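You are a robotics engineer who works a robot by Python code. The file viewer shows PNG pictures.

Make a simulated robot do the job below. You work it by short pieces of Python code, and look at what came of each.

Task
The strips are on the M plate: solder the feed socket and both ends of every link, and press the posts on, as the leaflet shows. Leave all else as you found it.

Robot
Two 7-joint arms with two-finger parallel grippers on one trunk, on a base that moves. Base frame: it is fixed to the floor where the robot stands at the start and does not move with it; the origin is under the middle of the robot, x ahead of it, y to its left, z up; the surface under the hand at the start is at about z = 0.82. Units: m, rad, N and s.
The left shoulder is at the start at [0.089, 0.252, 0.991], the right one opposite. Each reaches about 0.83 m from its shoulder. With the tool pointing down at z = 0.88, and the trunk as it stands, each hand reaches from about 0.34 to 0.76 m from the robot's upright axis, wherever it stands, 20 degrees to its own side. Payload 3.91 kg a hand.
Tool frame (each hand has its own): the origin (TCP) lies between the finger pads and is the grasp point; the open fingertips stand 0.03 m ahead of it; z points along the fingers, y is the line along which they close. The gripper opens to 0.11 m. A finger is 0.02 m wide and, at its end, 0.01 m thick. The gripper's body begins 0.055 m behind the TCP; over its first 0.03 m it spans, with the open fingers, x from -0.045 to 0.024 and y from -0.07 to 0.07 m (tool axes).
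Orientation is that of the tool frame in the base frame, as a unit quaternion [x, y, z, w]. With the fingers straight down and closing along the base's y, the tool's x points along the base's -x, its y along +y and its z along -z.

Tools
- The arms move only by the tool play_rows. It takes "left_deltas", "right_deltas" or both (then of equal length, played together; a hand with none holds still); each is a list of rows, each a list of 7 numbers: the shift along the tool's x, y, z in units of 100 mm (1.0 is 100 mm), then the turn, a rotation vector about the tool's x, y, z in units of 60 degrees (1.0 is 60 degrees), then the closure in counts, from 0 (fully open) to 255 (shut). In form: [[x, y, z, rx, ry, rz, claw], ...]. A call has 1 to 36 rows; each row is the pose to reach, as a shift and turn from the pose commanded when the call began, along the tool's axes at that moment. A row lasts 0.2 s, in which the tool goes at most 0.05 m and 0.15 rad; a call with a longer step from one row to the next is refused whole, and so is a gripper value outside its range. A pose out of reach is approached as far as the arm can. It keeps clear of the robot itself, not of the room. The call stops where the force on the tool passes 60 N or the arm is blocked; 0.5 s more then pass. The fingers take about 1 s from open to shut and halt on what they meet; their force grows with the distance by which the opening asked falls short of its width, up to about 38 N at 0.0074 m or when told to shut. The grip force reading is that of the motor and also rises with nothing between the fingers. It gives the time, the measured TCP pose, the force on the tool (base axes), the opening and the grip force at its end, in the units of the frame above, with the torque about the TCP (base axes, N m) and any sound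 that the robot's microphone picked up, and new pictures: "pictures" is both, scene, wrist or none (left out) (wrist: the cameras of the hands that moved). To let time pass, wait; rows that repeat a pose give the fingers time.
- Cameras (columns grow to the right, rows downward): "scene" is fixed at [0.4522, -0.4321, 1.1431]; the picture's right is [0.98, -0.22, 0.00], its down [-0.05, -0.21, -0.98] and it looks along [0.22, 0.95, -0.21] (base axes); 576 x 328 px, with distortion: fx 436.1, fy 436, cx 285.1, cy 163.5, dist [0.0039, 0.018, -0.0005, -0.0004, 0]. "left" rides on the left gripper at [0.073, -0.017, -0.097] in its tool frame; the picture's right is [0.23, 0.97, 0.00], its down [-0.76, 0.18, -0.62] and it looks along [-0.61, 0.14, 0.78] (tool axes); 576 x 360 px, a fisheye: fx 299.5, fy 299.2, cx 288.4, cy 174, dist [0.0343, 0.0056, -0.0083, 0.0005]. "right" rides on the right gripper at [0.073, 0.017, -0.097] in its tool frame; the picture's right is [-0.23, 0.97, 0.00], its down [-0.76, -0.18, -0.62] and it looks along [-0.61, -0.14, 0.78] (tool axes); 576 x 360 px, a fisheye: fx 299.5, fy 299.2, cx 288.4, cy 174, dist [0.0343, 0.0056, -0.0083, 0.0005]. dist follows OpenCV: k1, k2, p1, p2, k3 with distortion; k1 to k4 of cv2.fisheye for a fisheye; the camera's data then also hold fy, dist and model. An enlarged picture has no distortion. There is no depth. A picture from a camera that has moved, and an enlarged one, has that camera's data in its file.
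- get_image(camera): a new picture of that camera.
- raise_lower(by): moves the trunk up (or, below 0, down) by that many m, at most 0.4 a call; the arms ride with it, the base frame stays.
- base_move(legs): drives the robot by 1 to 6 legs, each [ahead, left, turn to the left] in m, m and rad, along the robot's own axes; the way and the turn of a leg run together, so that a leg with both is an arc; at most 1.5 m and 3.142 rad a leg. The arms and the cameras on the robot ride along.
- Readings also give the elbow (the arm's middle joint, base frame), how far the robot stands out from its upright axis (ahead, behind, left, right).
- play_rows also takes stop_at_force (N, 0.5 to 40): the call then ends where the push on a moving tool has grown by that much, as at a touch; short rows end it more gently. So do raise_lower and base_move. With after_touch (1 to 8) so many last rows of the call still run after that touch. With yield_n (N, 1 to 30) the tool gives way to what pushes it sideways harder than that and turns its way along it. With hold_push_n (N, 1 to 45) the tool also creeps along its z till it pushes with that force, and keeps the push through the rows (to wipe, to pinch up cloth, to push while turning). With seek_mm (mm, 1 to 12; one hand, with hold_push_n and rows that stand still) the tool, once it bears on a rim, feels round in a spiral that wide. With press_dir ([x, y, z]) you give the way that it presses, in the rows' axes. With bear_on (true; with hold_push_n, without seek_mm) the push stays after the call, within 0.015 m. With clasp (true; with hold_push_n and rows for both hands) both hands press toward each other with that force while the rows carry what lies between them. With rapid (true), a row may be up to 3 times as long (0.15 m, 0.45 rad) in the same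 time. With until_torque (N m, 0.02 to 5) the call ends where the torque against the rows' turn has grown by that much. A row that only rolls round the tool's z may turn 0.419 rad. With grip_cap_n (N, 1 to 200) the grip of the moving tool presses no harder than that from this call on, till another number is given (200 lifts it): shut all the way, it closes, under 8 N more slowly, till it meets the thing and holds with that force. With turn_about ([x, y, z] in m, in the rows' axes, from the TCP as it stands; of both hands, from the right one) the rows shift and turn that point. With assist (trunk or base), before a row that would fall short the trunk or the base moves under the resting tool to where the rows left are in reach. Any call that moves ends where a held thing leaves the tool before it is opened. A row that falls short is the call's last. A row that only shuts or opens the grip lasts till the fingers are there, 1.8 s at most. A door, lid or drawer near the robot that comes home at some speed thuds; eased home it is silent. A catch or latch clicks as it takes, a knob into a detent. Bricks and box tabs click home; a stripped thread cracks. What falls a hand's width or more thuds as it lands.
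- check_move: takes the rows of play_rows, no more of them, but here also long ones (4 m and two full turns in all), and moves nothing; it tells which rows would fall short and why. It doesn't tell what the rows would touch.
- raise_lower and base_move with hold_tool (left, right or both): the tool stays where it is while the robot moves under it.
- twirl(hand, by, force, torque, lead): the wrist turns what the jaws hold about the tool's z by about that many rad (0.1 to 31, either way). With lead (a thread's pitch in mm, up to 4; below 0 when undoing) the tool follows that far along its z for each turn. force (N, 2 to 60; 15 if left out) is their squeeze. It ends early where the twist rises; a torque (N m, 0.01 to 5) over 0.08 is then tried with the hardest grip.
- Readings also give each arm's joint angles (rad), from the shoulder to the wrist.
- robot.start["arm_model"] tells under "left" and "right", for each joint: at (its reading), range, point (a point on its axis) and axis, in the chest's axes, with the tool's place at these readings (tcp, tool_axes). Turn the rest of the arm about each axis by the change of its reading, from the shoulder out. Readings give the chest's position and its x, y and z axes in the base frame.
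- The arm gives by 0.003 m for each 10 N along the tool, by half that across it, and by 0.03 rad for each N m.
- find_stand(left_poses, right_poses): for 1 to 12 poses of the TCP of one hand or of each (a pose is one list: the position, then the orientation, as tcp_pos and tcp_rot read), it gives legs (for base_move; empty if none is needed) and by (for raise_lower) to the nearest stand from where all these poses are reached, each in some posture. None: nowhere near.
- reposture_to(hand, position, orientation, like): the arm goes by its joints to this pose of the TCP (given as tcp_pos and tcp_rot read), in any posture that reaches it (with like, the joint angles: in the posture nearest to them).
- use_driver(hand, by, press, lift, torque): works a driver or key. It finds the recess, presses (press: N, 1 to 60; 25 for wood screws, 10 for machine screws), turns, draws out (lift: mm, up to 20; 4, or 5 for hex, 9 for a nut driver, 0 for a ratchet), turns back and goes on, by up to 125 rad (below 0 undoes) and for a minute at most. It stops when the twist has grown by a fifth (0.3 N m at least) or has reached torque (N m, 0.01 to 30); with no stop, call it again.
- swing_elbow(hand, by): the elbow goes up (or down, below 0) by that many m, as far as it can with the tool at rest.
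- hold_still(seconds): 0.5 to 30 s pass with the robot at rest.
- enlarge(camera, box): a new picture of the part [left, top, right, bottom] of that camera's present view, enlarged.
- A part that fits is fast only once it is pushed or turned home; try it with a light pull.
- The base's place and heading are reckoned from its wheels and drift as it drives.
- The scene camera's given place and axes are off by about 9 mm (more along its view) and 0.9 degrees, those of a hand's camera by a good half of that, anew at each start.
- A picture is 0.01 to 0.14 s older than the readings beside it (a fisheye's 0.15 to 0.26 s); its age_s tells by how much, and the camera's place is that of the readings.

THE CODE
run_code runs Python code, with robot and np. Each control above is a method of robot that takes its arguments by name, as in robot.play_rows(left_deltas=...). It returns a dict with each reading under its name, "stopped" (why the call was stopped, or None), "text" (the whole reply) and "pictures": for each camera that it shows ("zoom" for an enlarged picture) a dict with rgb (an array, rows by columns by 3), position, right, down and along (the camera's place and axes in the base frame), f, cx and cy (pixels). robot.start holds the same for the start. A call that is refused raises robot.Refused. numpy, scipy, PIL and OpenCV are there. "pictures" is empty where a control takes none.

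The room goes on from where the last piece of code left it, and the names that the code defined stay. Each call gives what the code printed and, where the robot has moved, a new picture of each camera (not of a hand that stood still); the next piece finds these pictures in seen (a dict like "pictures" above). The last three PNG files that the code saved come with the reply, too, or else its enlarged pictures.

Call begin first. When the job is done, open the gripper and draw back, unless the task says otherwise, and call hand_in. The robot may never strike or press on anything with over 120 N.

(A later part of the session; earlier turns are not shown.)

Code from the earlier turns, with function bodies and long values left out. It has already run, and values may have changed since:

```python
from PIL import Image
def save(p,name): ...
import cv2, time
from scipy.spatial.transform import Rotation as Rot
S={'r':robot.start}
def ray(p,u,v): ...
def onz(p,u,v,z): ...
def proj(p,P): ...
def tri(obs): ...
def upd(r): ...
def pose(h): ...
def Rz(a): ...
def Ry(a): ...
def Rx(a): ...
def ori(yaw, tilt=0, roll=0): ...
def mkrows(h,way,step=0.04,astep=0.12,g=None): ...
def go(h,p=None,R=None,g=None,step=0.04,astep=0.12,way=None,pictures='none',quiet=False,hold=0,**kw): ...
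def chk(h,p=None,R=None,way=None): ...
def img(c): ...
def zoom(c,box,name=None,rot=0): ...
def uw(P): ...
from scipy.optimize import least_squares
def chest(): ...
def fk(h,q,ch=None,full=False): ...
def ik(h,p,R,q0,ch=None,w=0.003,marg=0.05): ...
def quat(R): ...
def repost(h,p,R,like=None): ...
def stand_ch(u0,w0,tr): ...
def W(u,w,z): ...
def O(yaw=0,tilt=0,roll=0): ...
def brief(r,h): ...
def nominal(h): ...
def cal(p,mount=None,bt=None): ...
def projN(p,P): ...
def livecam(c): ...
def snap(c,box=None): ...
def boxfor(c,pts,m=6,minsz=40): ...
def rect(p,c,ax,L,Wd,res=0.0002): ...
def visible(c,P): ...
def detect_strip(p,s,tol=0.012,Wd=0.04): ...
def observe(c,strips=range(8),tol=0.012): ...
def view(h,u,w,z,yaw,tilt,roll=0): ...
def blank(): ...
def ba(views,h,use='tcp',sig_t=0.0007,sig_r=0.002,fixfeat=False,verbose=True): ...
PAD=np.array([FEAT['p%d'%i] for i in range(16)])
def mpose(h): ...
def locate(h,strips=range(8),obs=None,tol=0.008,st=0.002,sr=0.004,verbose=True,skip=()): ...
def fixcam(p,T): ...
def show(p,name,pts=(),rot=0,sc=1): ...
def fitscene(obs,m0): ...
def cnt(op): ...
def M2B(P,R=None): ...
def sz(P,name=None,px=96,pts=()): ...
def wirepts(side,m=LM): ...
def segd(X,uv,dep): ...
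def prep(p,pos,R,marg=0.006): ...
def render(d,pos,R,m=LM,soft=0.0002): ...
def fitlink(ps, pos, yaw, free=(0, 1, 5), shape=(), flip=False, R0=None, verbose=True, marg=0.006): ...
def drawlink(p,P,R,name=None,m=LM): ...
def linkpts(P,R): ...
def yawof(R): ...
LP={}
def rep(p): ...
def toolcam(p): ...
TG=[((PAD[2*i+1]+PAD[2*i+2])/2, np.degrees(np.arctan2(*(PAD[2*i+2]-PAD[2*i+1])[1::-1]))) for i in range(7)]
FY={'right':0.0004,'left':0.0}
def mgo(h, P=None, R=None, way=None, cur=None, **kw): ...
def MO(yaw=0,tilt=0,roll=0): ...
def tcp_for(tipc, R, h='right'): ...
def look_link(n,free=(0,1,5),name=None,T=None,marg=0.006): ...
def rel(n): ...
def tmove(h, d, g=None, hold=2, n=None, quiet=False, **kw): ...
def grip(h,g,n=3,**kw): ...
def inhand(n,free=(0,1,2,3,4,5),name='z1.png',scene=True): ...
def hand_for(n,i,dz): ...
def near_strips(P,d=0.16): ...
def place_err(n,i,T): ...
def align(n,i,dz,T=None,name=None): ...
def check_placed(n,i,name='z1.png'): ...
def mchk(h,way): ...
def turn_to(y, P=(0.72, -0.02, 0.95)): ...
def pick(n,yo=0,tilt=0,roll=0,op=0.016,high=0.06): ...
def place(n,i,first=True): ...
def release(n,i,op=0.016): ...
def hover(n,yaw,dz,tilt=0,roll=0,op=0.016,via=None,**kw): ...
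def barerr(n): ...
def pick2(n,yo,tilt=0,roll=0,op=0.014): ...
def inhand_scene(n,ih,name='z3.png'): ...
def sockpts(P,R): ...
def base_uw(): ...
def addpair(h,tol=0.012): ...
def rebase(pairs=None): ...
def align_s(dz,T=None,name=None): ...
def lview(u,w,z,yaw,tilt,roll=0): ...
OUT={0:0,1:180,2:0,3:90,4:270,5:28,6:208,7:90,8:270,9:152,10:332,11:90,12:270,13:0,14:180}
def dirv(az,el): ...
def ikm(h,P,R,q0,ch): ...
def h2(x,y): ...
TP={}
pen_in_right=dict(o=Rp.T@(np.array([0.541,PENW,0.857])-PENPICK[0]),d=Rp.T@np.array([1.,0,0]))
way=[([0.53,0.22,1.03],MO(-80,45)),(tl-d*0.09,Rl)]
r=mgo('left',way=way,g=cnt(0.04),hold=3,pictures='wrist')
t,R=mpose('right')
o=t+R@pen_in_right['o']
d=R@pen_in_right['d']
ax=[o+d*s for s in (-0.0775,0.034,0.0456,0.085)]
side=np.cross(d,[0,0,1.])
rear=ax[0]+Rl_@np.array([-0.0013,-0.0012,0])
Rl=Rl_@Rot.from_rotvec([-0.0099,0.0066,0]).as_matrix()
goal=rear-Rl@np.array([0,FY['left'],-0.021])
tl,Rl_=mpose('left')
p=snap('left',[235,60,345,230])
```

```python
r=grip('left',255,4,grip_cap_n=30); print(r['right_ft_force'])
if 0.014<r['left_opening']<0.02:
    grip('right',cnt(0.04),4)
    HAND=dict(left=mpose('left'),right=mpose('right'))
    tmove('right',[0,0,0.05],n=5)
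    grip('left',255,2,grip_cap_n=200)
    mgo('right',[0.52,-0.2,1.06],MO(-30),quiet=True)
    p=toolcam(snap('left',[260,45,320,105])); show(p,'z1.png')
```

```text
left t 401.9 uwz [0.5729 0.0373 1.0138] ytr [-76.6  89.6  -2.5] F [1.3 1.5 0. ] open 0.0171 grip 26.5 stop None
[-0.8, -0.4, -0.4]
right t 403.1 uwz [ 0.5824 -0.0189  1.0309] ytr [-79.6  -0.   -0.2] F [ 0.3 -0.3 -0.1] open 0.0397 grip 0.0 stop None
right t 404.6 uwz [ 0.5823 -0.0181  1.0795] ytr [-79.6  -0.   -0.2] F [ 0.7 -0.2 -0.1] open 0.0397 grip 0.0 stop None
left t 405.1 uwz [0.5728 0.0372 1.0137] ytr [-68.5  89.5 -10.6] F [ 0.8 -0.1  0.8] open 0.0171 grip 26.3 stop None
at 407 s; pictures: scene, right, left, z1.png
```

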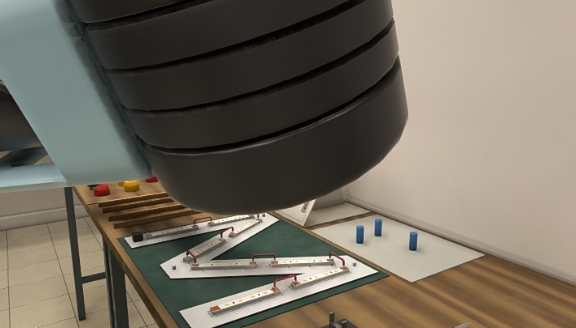

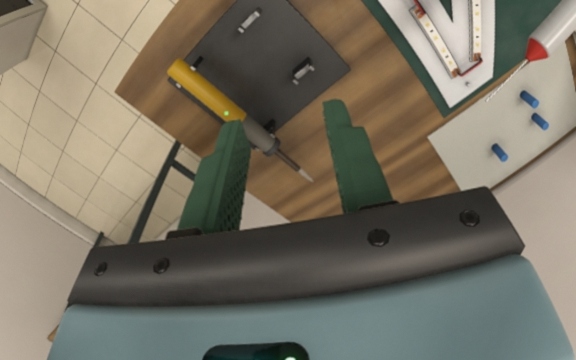

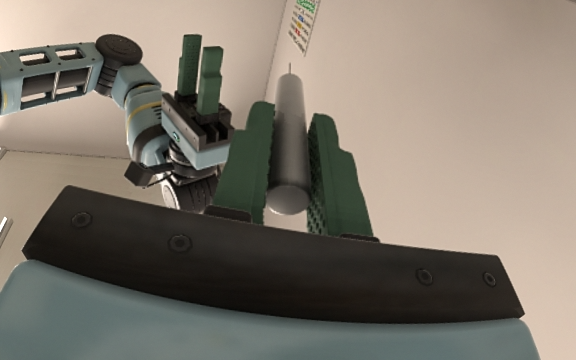

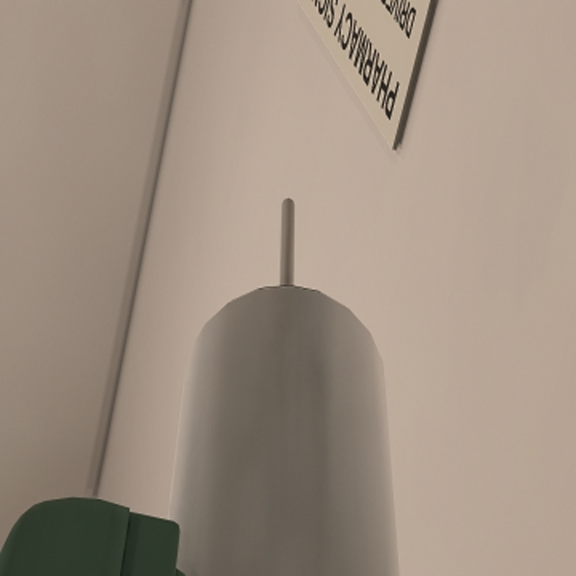

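```python
mgo('left',[0.57,0.20,1.08],MO(-85,30))
print(S['r']['left_joint angles'],uw(S['r']['left_elbow']))
IG=np.array([0.535,-0.3017,0.859]); Ri=MO(0,45); ti=IG-Ri@np.array([0,FY['right'],0.012])
mchk('right',[(ti+[0,0,0.12],Ri),(ti,Ri)])
r=mgo('right',ti+[0,0,0.12],Ri,g=cnt(0.04)); 
r=mgo('right',ti+[0,0,0.045],Ri,hold=3,pictures='wrist'); print(r['right_joint angles'],uw(r['right_elbow']))
p=snap('right',[190,0,380,160]); show(p,'z1.png',[TP[k] for k in ('if_l3','if_r3','led3','itip3')])
```

```text
left t 409.5 uwz [0.5696 0.202  1.0821] ytr [-84.9  30.1  -0.1] F [-0.1  0.5 -0.7] open 0.0171 grip 26.4 stop None
[2.464, 0.731, -1.662, 1.812, 2.11, -1.185, -0.445] [0.3869 0.5523 1.2085]
every row is in reach
right t 411.5 uwz [ 0.5266 -0.2994  0.9873] ytr [ 0.2 45.1  0.1] F [ 0.2  0.5 -0.3] open 0.0397 grip 0.1 stop None
right t 412.5 uwz [ 0.5277 -0.3036  0.9107] ytr [-0.  44.9  0.2] F [ 0.1 -0.   0.3] open 0.0397 grip 0.0 stop None
[1.881, 1.66, -1.602, 2.396, 0.738, -0.892, 1.054] [ 0.1569 -0.4885  1.1043]
at 413 s; pictures: scene, right, left, z1.png
```

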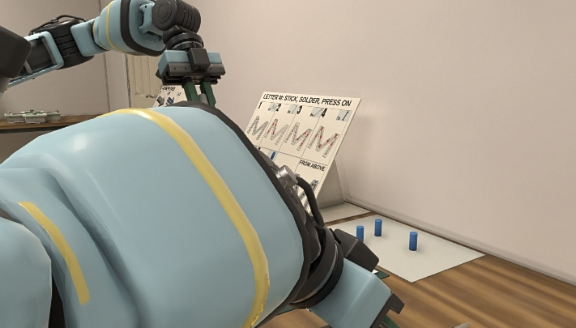

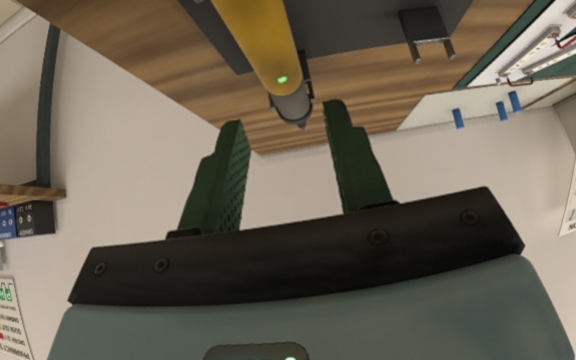

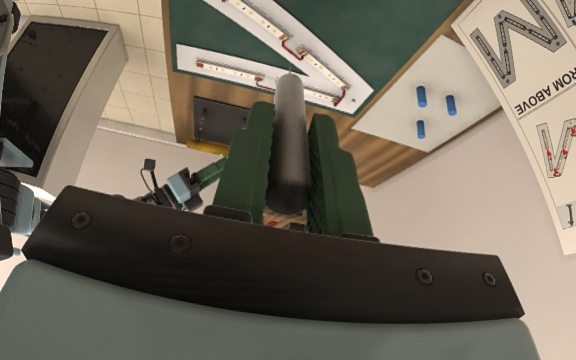

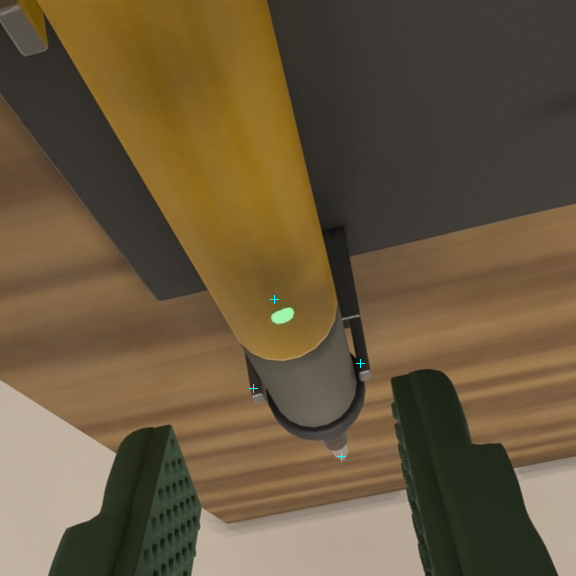

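```python
r=mgo('right',ti+[0,0.0004,0.002],Ri,hold=2,step=0.01,stop_at_force=5)
if not r['stopped']:
    r=grip('right',255,4,grip_cap_n=200)
    IRONPICK=mpose('right'); IRONPICK_B=pose('right'); print(IRONPICK[0])
    f0=upd(robot.hold_still(seconds=0.6)); print(f0['right_ft_force'],f0['right_ft_torque'])
    tmove('right',[0,0,0.03],n=6); tmove('right',[0,0,0.09],n=6)
    f0=upd(robot.hold_still(seconds=0.6)); print(f0['right_ft_force'],f0['right_ft_torque'])
show(snap('left',[100,90,280,240]),'z1.png')
```

```text
right t 414.7 uwz [ 0.5261 -0.2992  0.8688] ytr [-0.  44.9  0.2] F [1.  0.1 0.1] open 0.0397 grip 0.1 stop None
right t 416.1 uwz [ 0.5261 -0.2993  0.8687] ytr [-0.  44.9  0.2] F [-0.4 -0.6 -0.2] open 0.0208 grip 37.6 stop None
[ 0.5246 -0.2998  0.8687]
[-0.1, -0.3, -0.8] [0.04, -0.02, 0.0]
right t 418.4 uwz [ 0.5283 -0.3006  0.8999] ytr [-0.  44.9  0.2] F [ 0.9  1.3 -1.7] open 0.0208 grip 38.0 stop None
right t 420.2 uwz [ 0.5284 -0.3003  0.9902] ytr [-0.  44.9  0.2] F [-0.4 -0.5 -1.4] open 0.0208 grip 37.7 stop None
[0.0, -0.5, -1.3] [-0.02, 0.0, 0.04]
at 421 s; pictures: scene, right, z1.png
```

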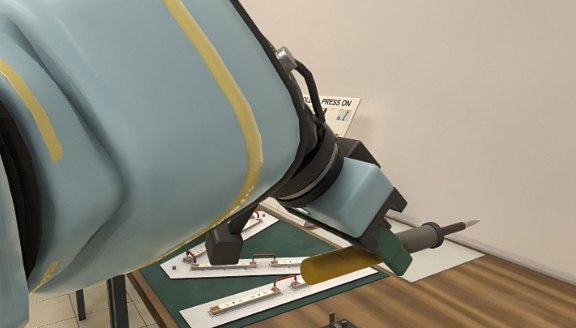

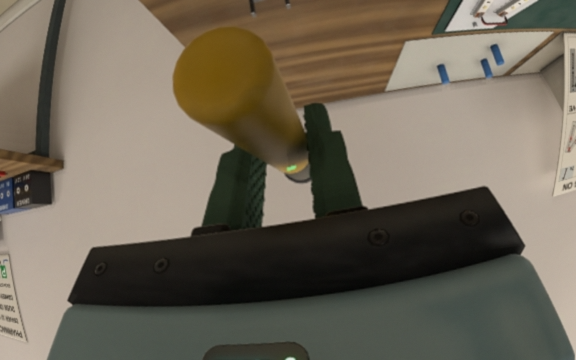

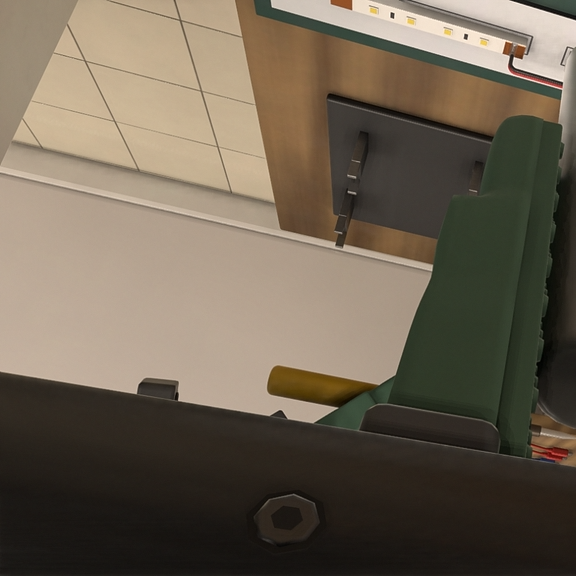

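```python
TIP={'right':IRONPICK[1].T@(np.array([0.681,-0.3005,0.857])-IRONPICK[0]),'left':np.array([0.0,0.0005,0.142])}
AXIS={'right':IRONPICK[1].T@np.array([1.,0,0]),'left':np.array([0,0,1.])}
print(TIP,AXIS)
def RI(az,el=45): return MO(az-180,45-el)
def RP(az,el=60): return MO(az-180,90-el)
def tip_of(h,T=None):
    t,R=T if T is not None else mpose(h); return t+R@TIP[h]
def tipgo(h,P,R=None,cur=None,**kw):
    if R is None: R=(cur or mpose(h))[1]
    return mgo(h,np.array(P)-R@TIP[h],R,cur=cur,**kw)
mgo('right',[0.53,-0.2,1.05],MO(30,20),quiet=True)
tipgo('right',[0.62,0.075,0.93],RI(255),quiet=True)
r=tipgo('right',[0.62,0.085,0.865],RI(255),hold=3); print(r['right_joint angles'])
r=tipgo('left',[0.64,0.115,0.875],RP(95),hold=3,pictures='both'); print(r['left_joint angles'],uw(r['left_elbow']))
TL=locate('left'); TR=locate('right')
pts=[tip_of('right',TR),tip_of('left',TL)]
c1=fixcam(snap('left',boxfor('left',pts,12,60)),TL); show(c1,'z1.png',pts)
c2=sz((pts[0]+pts[1])/2,'z2.png',96,pts)
```

```text
{'right': array([-0.1026, -0.0008,  0.1186]), 'left': array([0.    , 0.0005, 0.142 ])} {'right': array([-0.7088, -0.0006,  0.7054]), 'left': array([0., 0., 1.])}
right t 425.7 uwz [ 0.5922 -0.0132  0.9827] ytr [75.   0.   0.2] F [ 0.   0.9 -0.6] open 0.0208 grip 37.8 stop None
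[2.14, 0.501, -1.463, 1.688, 1.644, -1.702, -0.101]
left t 427.1 uwz [0.6347 0.1856 0.998 ] ytr [-85.   29.7   0.4] F [ 0.4  0.2 -0.4] open 0.0171 grip 26.2 stop None
[2.274, 0.606, -1.71, 1.599, 2.011, -1.094, -0.586] [0.4256 0.517  1.1683]
  locate left 6 d mm/mrad [ 0.  -0.3 -0.8 -4.   2.2 -0.9] rms 0.07 sd [0.4  0.36 0.5 ]
  locate right 5 d mm/mrad [-0.   0.   1.   1.   0.7 -0.1] rms 0.11 sd [0.55 0.31 0.32]
at 427 s; pictures: scene, right, left, z1.png, z2.png
```

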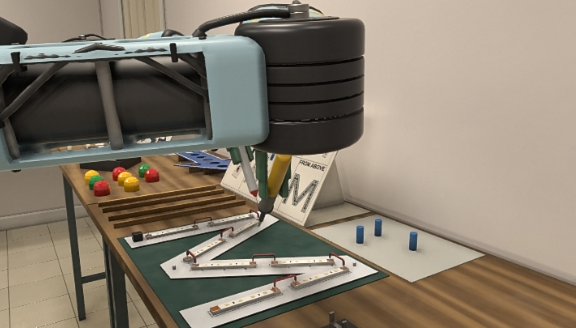

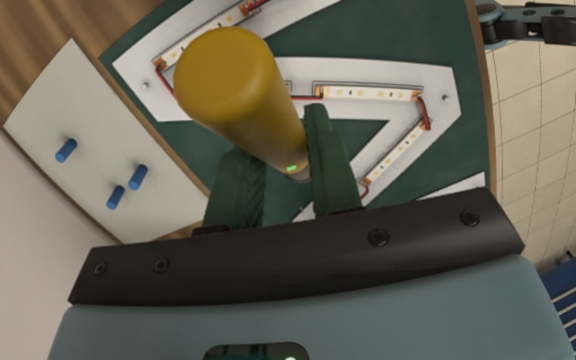

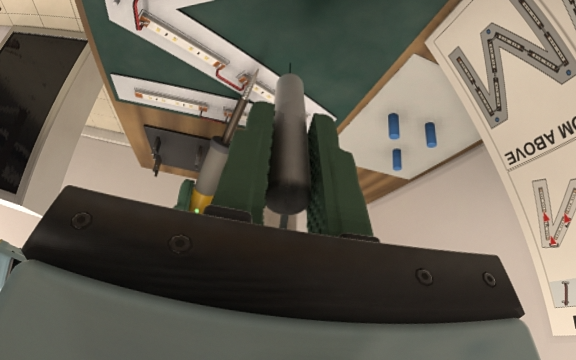

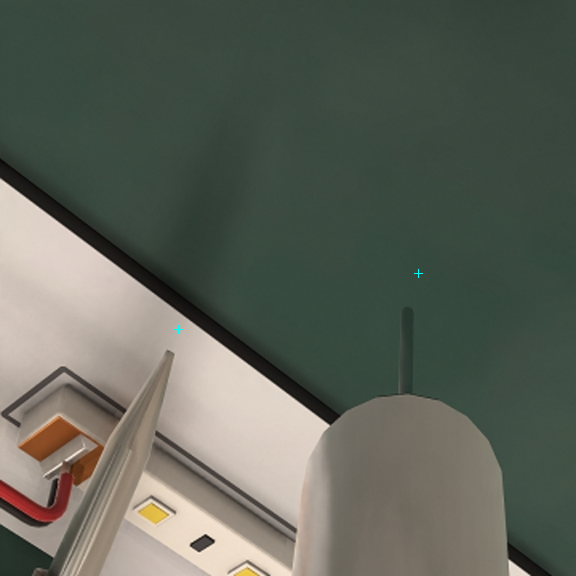

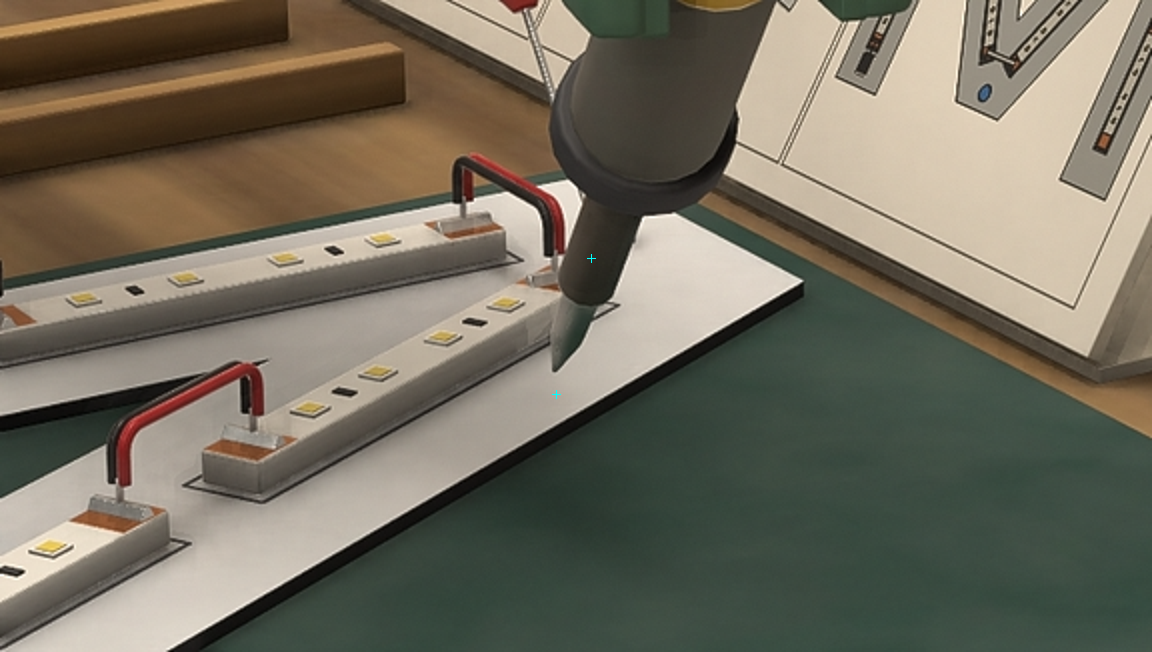

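```python
CALI=[(c1,(171,351),TR),(c2,h2(554.5,372),TR)]; CALW=[(c1,(408,307),TL)]
X,e=tri([(c1,171,351),(c2,*h2(554.5,372))]); print(X,e,TR[1].T@(X-TR[0]))
TIP['right']=TR[1].T@(X-TR[0])
r=tipgo('right',[0.615,0.09,0.85],RI(285),hold=3)
r=tipgo('left',[0.595,0.10,0.855],RP(110),hold=3)
TL=locate('left'); TR=locate('right')
pts=[tip_of('right',TR),tip_of('left',TL)]
c1=fixcam(snap('left',boxfor('left',pts,12,60)),TL); show(c1,'z1.png',pts)
c2=sz((pts[0]+pts[1])/2,'z2.png',96,pts)
```

```text
[0.6183 0.0854 0.8687] [0.07, 0.07] [-0.1027 -0.0005  0.1151]
right t 428.9 uwz [ 0.6428 -0.0086  0.9656] ytr [105.1  -0.2  -0.1] F [ 0.3  0.1 -1.2] open 0.0208 grip 38.1 stop None
left t 430.2 uwz [0.5703 0.1668 0.979 ] ytr [-70.   30.5  -0.4] F [-0.3  0.1  0.1] open 0.0171 grip 26.3 stop None
  locate left 7 d mm/mrad [ 0.2 -0.5  0.1 -2.3 -0.1  0.1] rms 0.13 sd [0.39 0.2  0.2 ]
  locate right 6 d mm/mrad [-0.6 -0.6  0.4 -0.1  3.5 -2. ] rms 0.1 sd [0.36 0.33 0.36]
at 430 s; pictures: scene, right, left, z1.png, z2.png
```

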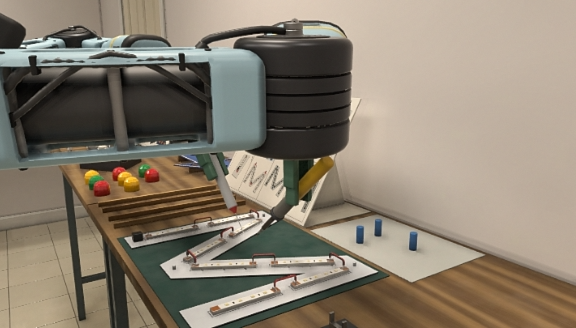

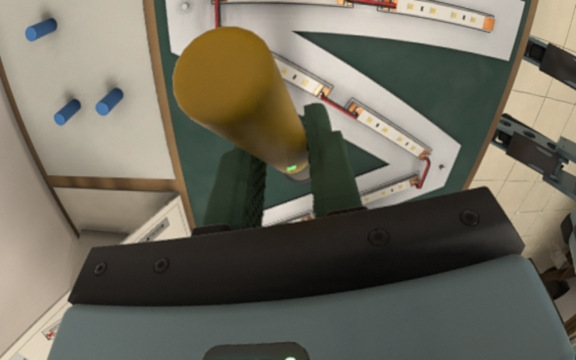

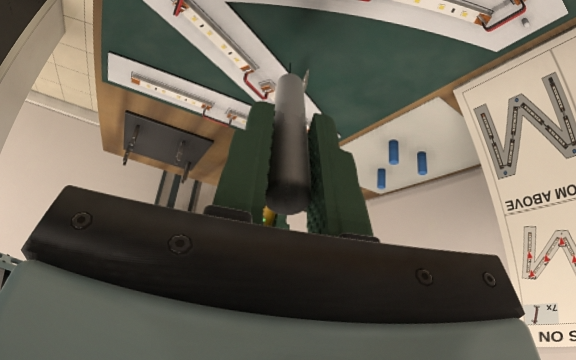

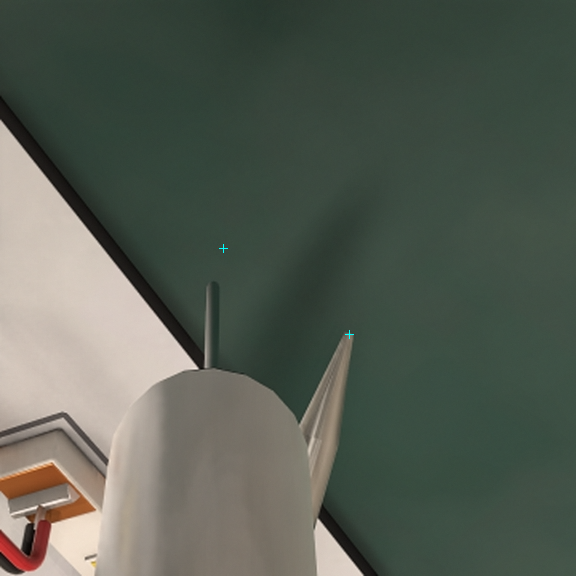

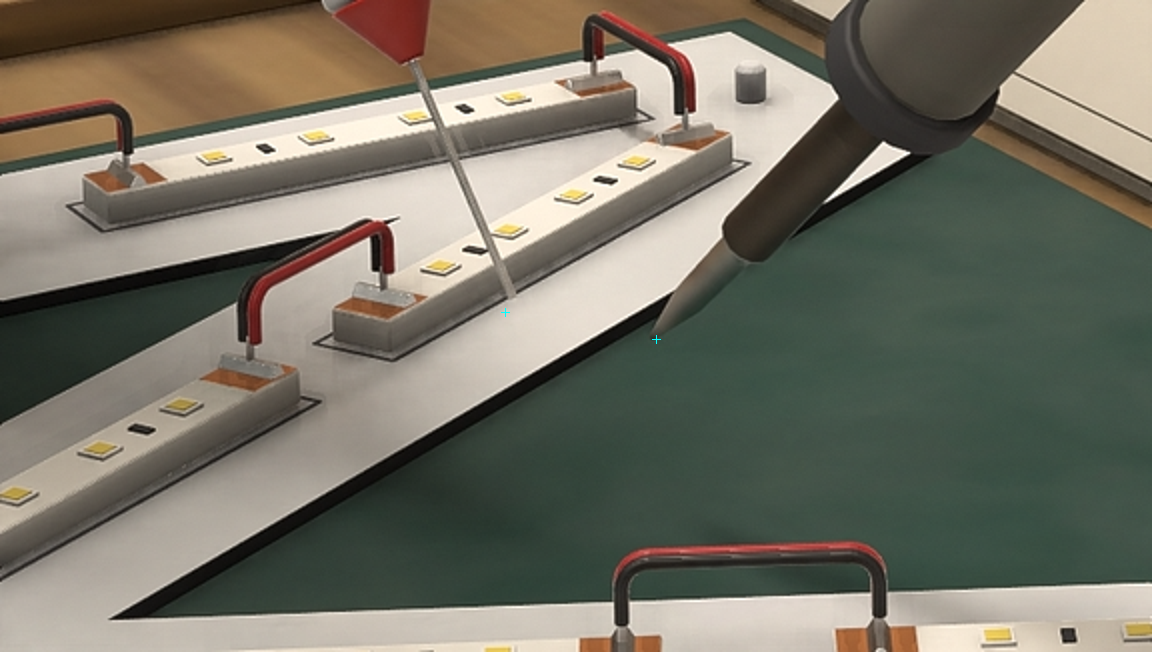

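```python
CALI+=[(c1,(350,334),TR),(c2,h2(653,336),TR)]; CALW+=[(c1,(213,281),TL),(c2,h2(514,299),TL)]
def fittip(C,x0):
    def f(x): return np.concatenate([(projN(p,T[0]+T[1]@x)-uv)/p['f']*np.linalg.norm(T[0]+T[1]@x-p['position'])*1000 for p,uv,T in C])
    s=least_squares(f,x0,x_scale=1e-3); print(s.x,np.round(s.fun,2)); return s.x
TIP['right']=fittip(CALI,TIP['right']); TIP['left']=fittip(CALW,TIP['left'])
WHO={0:'B',1:'E',2:'F',3:'D',4:'C',5:'A',6:'G'}
FOOT={0:PAD[0].copy()}
for i,n in WHO.items():
    P,R=LP[n]
    for j,sg in ((2*i+1,-1),(2*i+2,1)):
        f=P+R[:,0]*0.018*sg; f[2]=PAD[j][2]; FOOT[j]=f
print({j:np.round((FOOT[j]-PAD[j])[:2]*1000,1).tolist() for j in FOOT})
def landing(j,azi,azp,oi=0.0032,li=0.0015,ow=0.0032,lw=0.0015):
    o=dirv(OUT[j],0); n=dirv(OUT[j]+90,0); s=np.sign(n@(dirv(azi,0)-dirv(azp,0)))
    return FOOT[j]+o*oi+n*s*li, FOOT[j]+o*ow-n*s*lw
TT={}
def loc(h,verbose=False):
    TT[h]=locate(h,tol=0.005,st=0.001,sr=0.0025,verbose=verbose); return TT[h]
def servo(h,P,R=None,tol=0.0005,n=4,first=True):
    if first: tipgo(h,P,R,hold=2,quiet=True)
    for k in range(n+1):
        T=loc(h); e=np.array(P)-tip_of(h,T)
        if k==n or (np.linalg.norm(e[:2])<tol and abs(e[2])<0.001): break
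        tmove(h,e*(0.85 if np.linalg.norm(e)<0.002 else 1),quiet=True)
    print('  ',h,'tip err',np.round(-e*1000,2),'after',k); return T
def jview(j,name=None,extra=()):
    pts=[tip_of('right',TT['right']),tip_of('left',TT['left'])]
    a=fixcam(snap('left',boxfor('left',[FOOT[j]+[0,0,0.003]],0,50)),TT['left']); b=sz(FOOT[j]+[0,0,0.004])
    if name:
        show(a,name+'a.png',pts+list(extra)); show(b,name+'b.png',pts+list(extra),sc=2)
    return a,b
j=10; azi,azp=280,85
Pi,Pw=landing(j,azi,azp)
tipgo('left',Pw+[0,0.02,0.04],RP(azp),quiet=True)
tipgo('right',Pi+[0,0,0.035],RI(azi),quiet=True)
servo('right',Pi+[0,0,0.007],RI(azi)); servo('left',Pw+[0,0,0.007],RP(azp))
a,b=jview(j,'z1',[Pi,Pw])
```

```text
[-0.1031 -0.0004  0.1148] [ 0.13 -0.02 -0.23 -0.31 -0.01  0.01  0.22  0.28]
[-0.0033  0.0001  0.1407] [-0.03 -0.05  0.04  0.07 -0.02  0.02]
{0: [0.0, 0.0], 1: [0.1, -0.1], 2: [0.2, -0.4], 3: [-0.2, -0.3], 4: [-0.7, -0.2], 5: [0.8, 0.7], 6: [0.7, 0.6], 7: [0.1, -0.5], 8: [-0.1, -0.5], 9: [0.5, -0.2], 10: [0.4, -0.5], 11: [-0.4, 0.9], 12: [-0.8, 0.7], 13: [-0.8, 0.2], 14: [-0.8, 0.7]}
   right tip err [-0.26  0.08  0.14] after 1
   left tip err [ 0.42  0.09 -0.53] after 0
at 435 s; pictures: scene, right, left, z1a.png, z1b.png
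```

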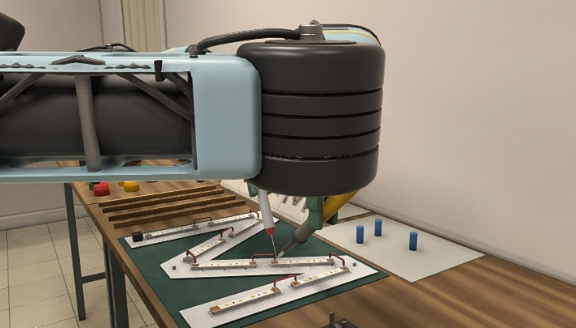

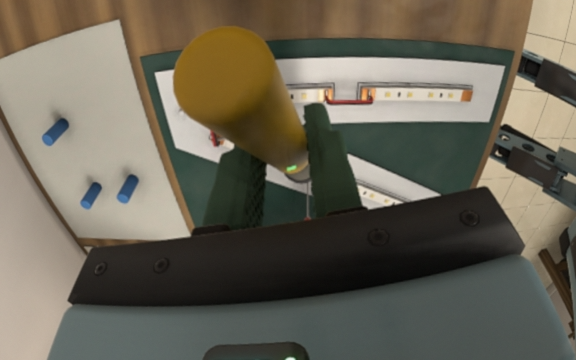

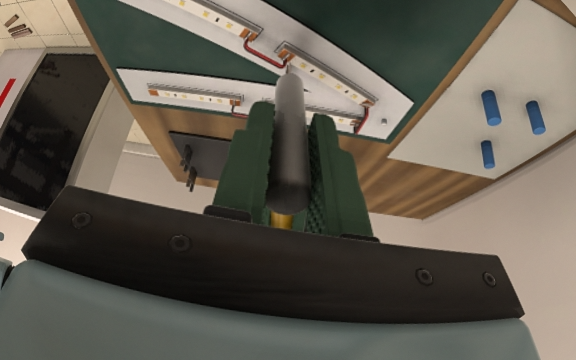

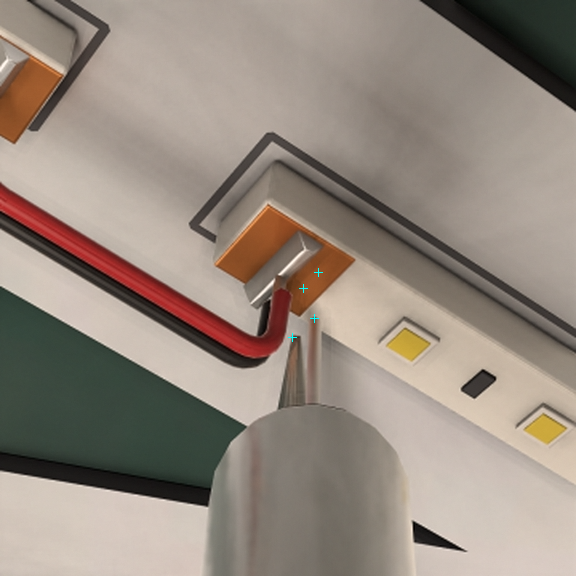

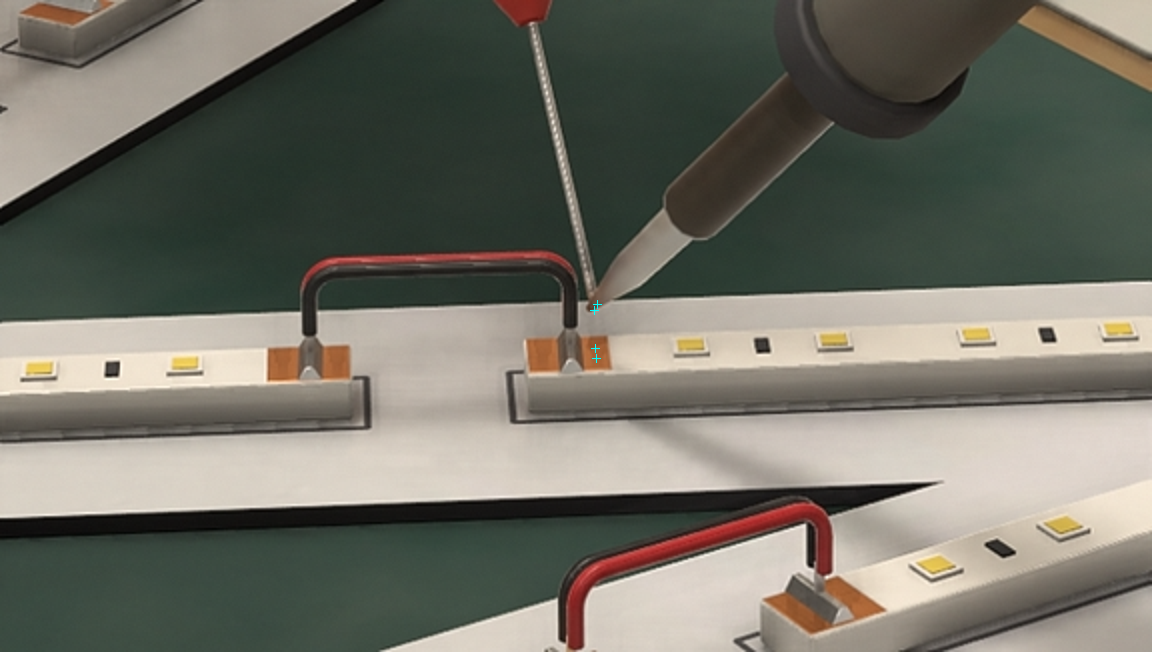

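```python
FR=[]
def frame(tag):
    a=snap('left',boxfor('left',[FOOT[j]+[0,0,0.003]],0,44)); b=sz(FOOT[j]+[0,0,0.004])
    ia=np.asarray(a['rgb'])[138:438,138:438]; uv=projN(b,FOOT[j]+[0,0,0.003]).astype(int)
    ib=cv2.resize(np.asarray(b['rgb'])[uv[1]-50:uv[1]+50,uv[0]-50:uv[0]+50],(300,300),interpolation=cv2.INTER_CUBIC)
    im=np.ascontiguousarray(np.vstack([ia,ib]).astype(np.uint8)); cv2.putText(im,'%s %.1f'%(tag,S['r']['t']),(4,16),0,0.55,(0,120,255),2); FR.append(im)
def sheet(name): Image.fromarray(np.hstack(FR)).save(name); FR.clear()
tmove('right',[0.0002,0,-0.004],hold=0,quiet=True)
r=tmove('right',[0,0,-0.0055],n=11,hold=0,stop_at_force=1.5); print(tip_of('right')-Pi); frame('iron')
tmove('left',[-0.0003,0,-0.004],hold=0,quiet=True)
r=tmove('left',[0,0,-0.004],n=7,hold=0,stop_at_force=1.5); print(tip_of('left')-Pw); frame('wire')
r=upd(robot.hold_still(seconds=1.0)); brief(r,'right'); brief(r,'left'); frame('wait')
tmove('left',dirv(azp,70)*0.012,hold=0); frame('wire up')
tmove('right',dirv(azi,65)*0.015,hold=0); 
sheet('z1.png')
loc('left'); loc('right'); a,b=jview(j,'z2')
```

```text
right t 436.9 uwz [ 0.6293 -0.09    0.9459] ytr [100.1   0.1   0.2] F [ 0.3  0.3 -0.7] open 0.0208 grip 38.5 stop stopped in row 6 (right hand): the force on the tool changed by as much as was asked; the commanded pose now lies on the row's line, as far along as the tool got
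   >> stopped in row 6 (right hand): the force on the tool changed by as much as was asked; the commanded pose now lies on the row's line, as far along as the tool got
[-0.0009  0.      0.0001]
left t 439.2 uwz [0.6209 0.0879 0.9498] ytr [-94.8  29.9  -0.6] F [ 0.1 -0.7  1.4] open 0.0171 grip 25.8 stop None
[-0.0002  0.001  -0.0018]
right t 440.2 uwz [ 0.6293 -0.0901  0.9459] ytr [100.1   0.1   0.2] F [-0.8 -0.2 -0.9] open 0.0208 grip 38.1 stop None
left t 440.2 uwz [0.6207 0.0882 0.9497] ytr [-94.7  30.1  -0.5] F [ 0.3 -0.   0.7] open 0.0171 grip 25.9 stop None
left t 440.8 uwz [0.6212 0.0922 0.9611] ytr [-94.8  30.   -0.6] F [0.2 0.8 0.2] open 0.0171 grip 26.3 stop None
right t 441.4 uwz [ 0.6323 -0.0954  0.9602] ytr [100.1   0.1   0.2] F [0. 0. 0.] open 0.0208 grip 38.0 stop None
at 441 s; pictures: scene, right, left, z1.png, z2a.png, z2b.png
```

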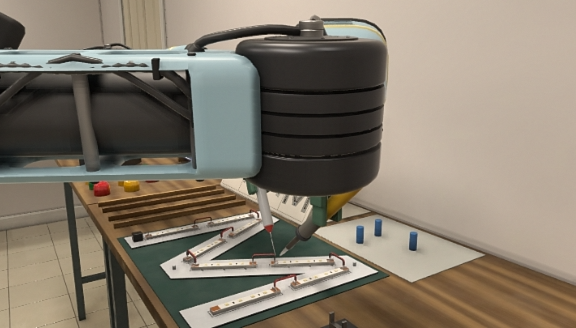

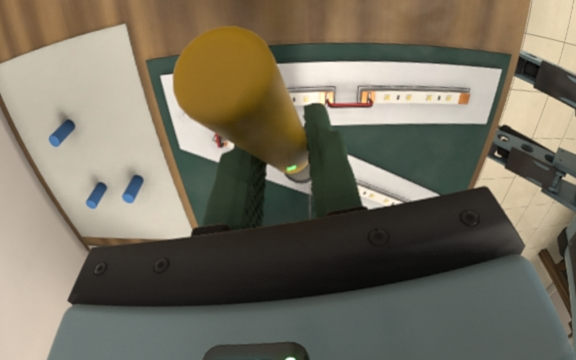

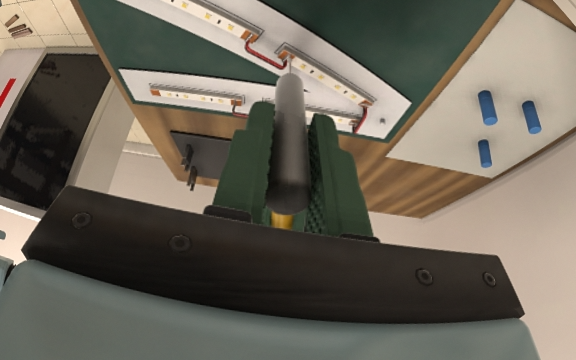

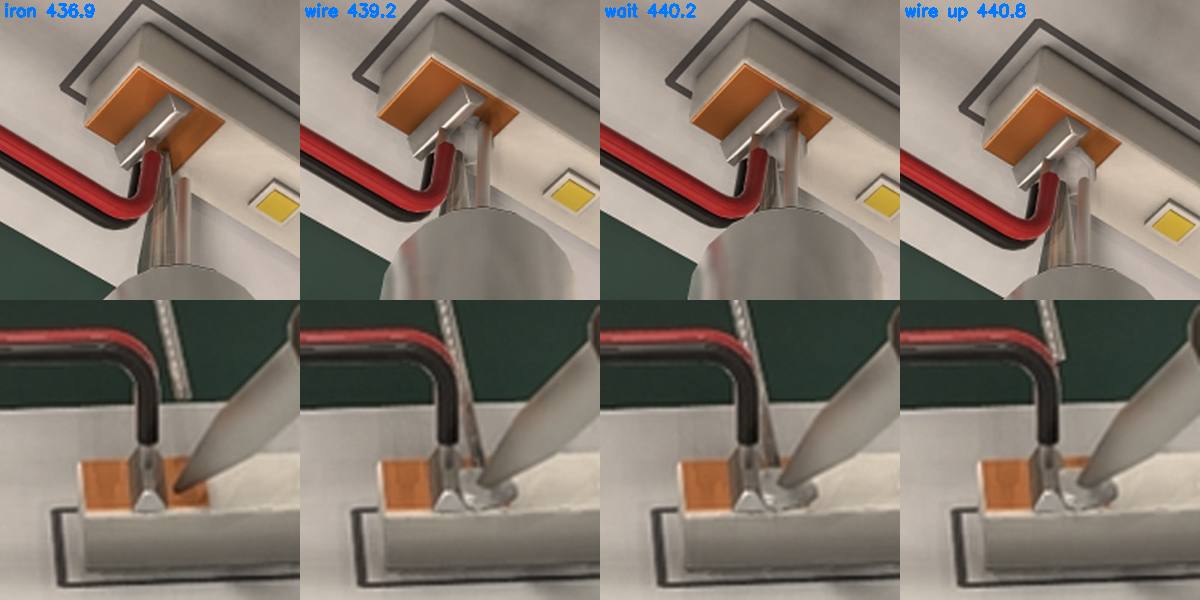

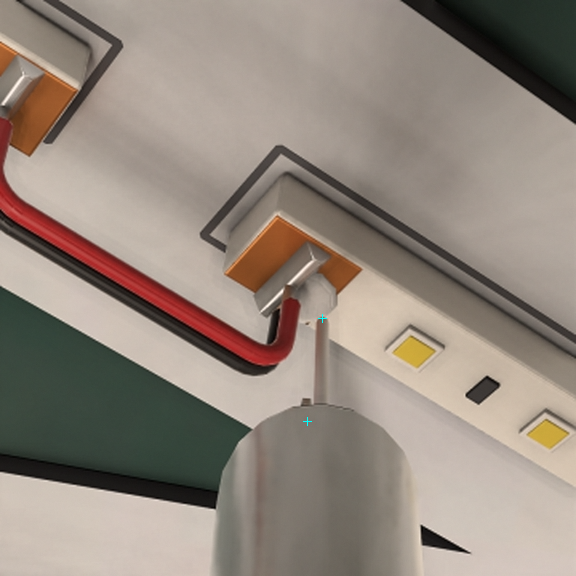

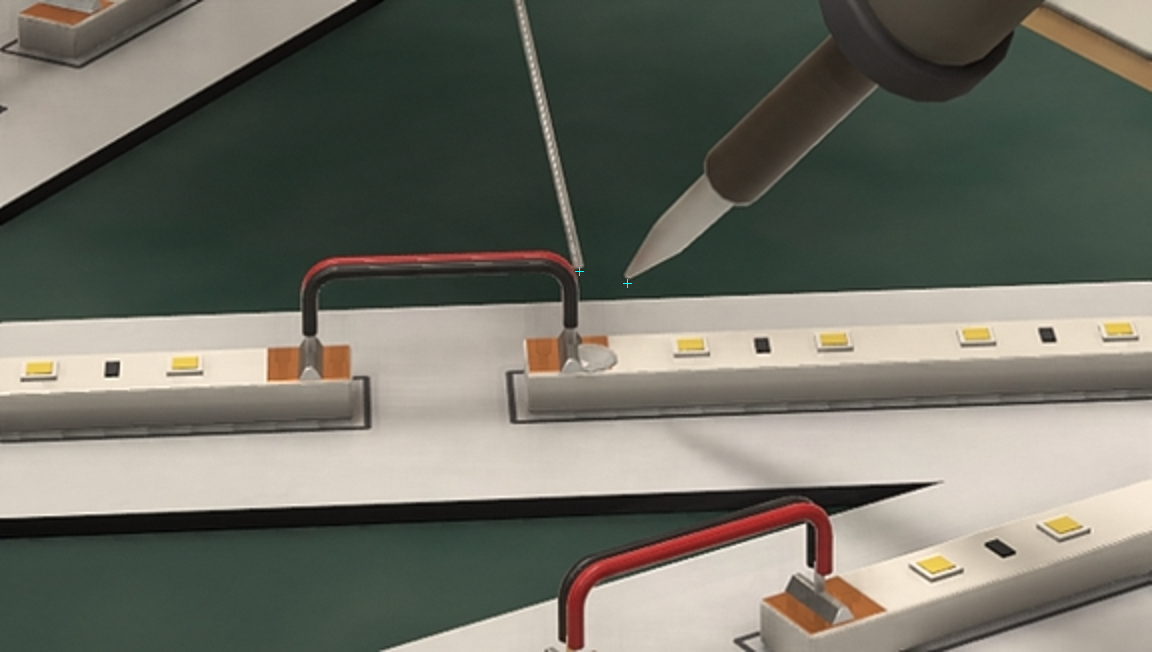

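```python
tmove('right',dirv(azi,50)*0.03,quiet=True)
tipgo('left',FOOT[j]+[0.015,0.0,0.012],RP(70,75),hold=2,quiet=True); T=loc('left')
a=fixcam(snap('left',boxfor('left',[FOOT[j]],0,30)),T); show(a,'z1.png',sc=2)
b=sz(FOOT[j]); uv=projN(b,FOOT[j]).astype(int)
Image.fromarray(cv2.resize(np.asarray(b['rgb'])[uv[1]-45:uv[1]+35,uv[0]-60:uv[0]+60],None,fx=7,fy=7,interpolation=cv2.INTER_CUBIC)).save('z2.png')
```

```text
at 444 s; pictures: scene, right, left, z1.png, z2.png
```

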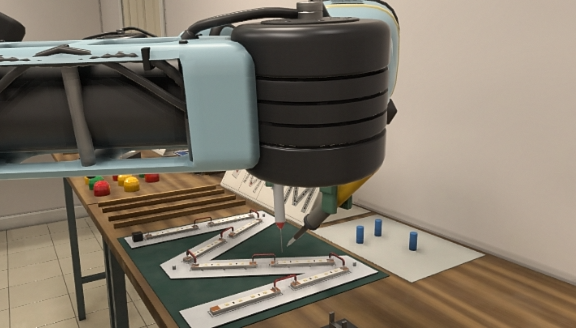

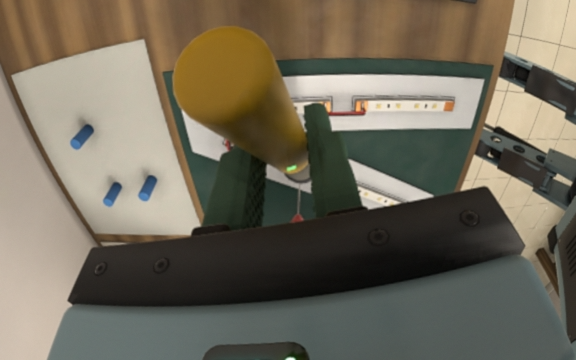

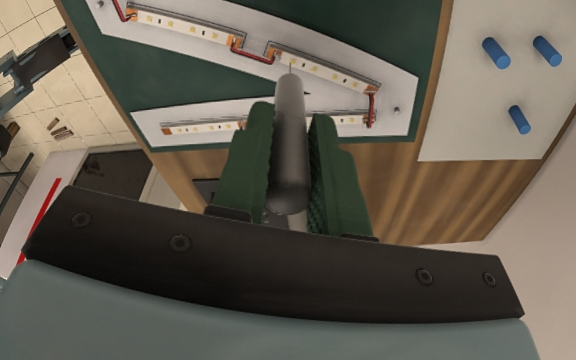

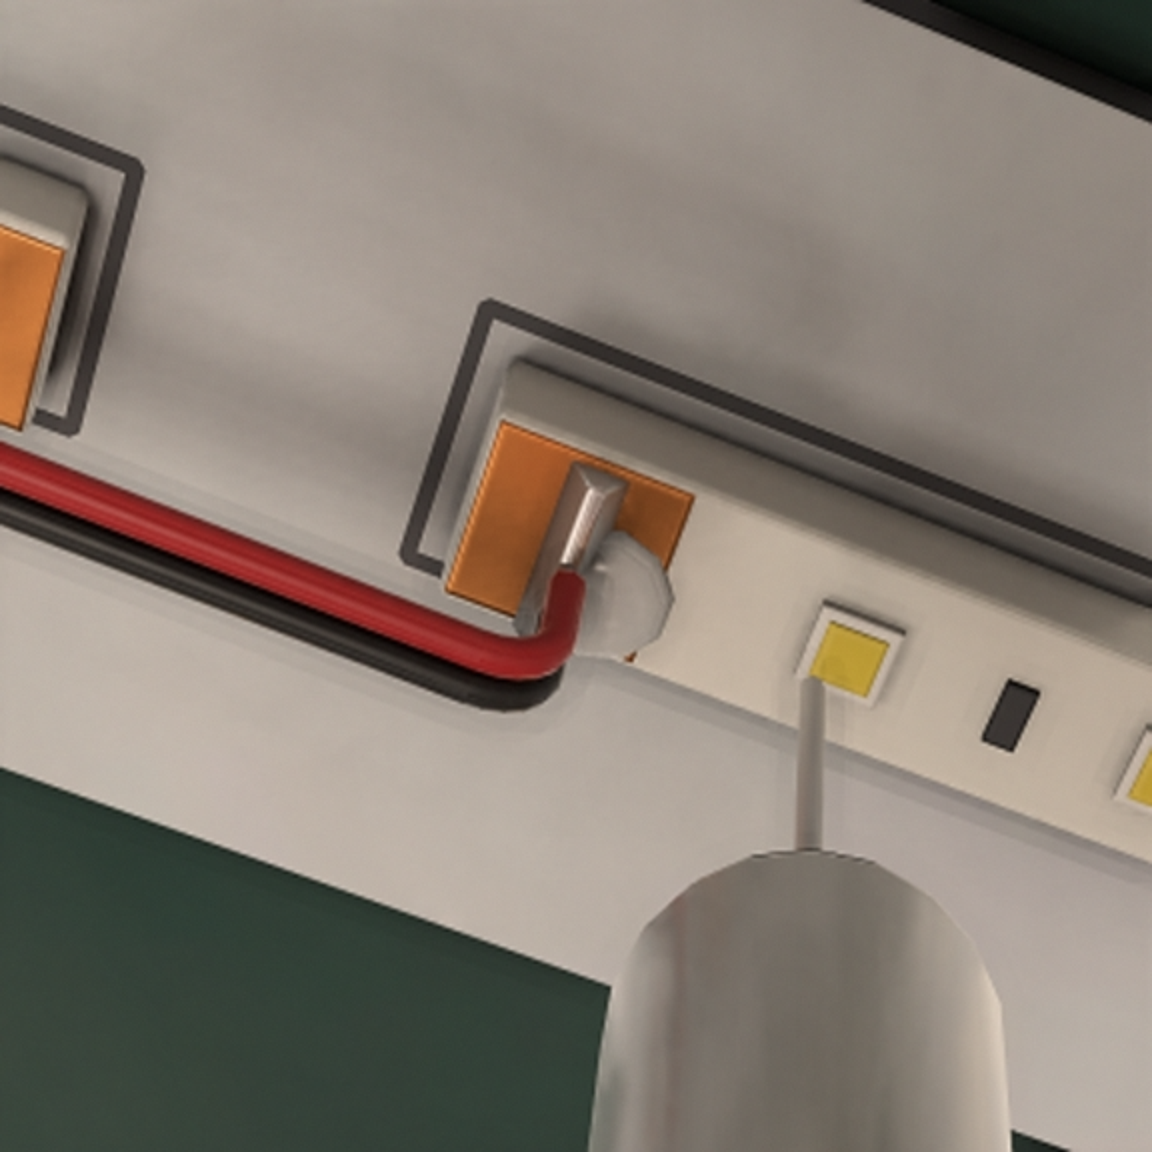

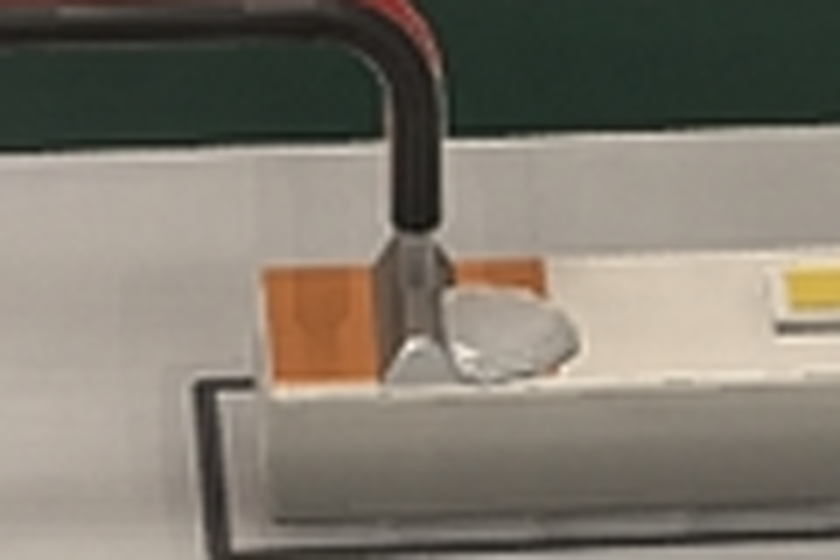

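```python
def crop(b,P,w=110,h=45,sc=5):
    uv=projN(b,P).astype(int); return cv2.resize(np.asarray(b['rgb'])[uv[1]-h:uv[1]+h,uv[0]-w:uv[0]+w],None,fx=sc,fy=sc,interpolation=cv2.INTER_CUBIC)
o=dirv(OUT[9],0); c=TG[4][0]+[0,0,0.006]
tipgo('left',FOOT[9]+o*0.006+[0,0,0.03],RP(100),quiet=True)
servo('left',FOOT[9]+o*0.004+[0,0,0.0075]+dirv(242,0)*0.001,RP(100))
b0=sz(c); f0=upd(robot.hold_still(seconds=0.6))['left_ft_force']
r=tmove('left',-o*0.0038,n=12,hold=0,stop_at_force=1.8)
f1=upd(robot.hold_still(seconds=0.6))['left_ft_force']; b1=sz(c); T=loc('left'); print(uw(f0),uw(f1),(tip_of('left',T)-FOOT[9])@o)
tmove('left',o*0.005,quiet=True); b2=sz(c)
Image.fromarray(np.vstack([crop(b,c,sc=4) for b in (b0,b1,b2)])).save('z1.png')
for b in (b0,b1,b2): fitlink([b],LP['C'][0],yawof(LP['C'][1]),free=(0,2))
```

```text
left tip err [-0.11  0.02 -0.41] after 1
left t 449.8 uwz [0.5653 0.1041 0.9596] ytr [-79.2  29.8  -0.4] F [ 0.7 -0.1 -0.6] open 0.0171 grip 26.1 stop None
[0.0717 0.1867 0.1   ] [0.4734 0.6752 0.    ] -0.0010732373012349353
  link [0.5929 0.0226 0.8311] ypr [-28.9   0.    0. ] cost 0.0118 {}
  link [0.5954 0.0226 0.8307] ypr [-28.9   0.    0. ] cost 0.0115 {}
  link [0.5954 0.0226 0.8307] ypr [-28.9   0.    0. ] cost 0.0102 {}
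at 451 s; pictures: scene, left, z1.png
```

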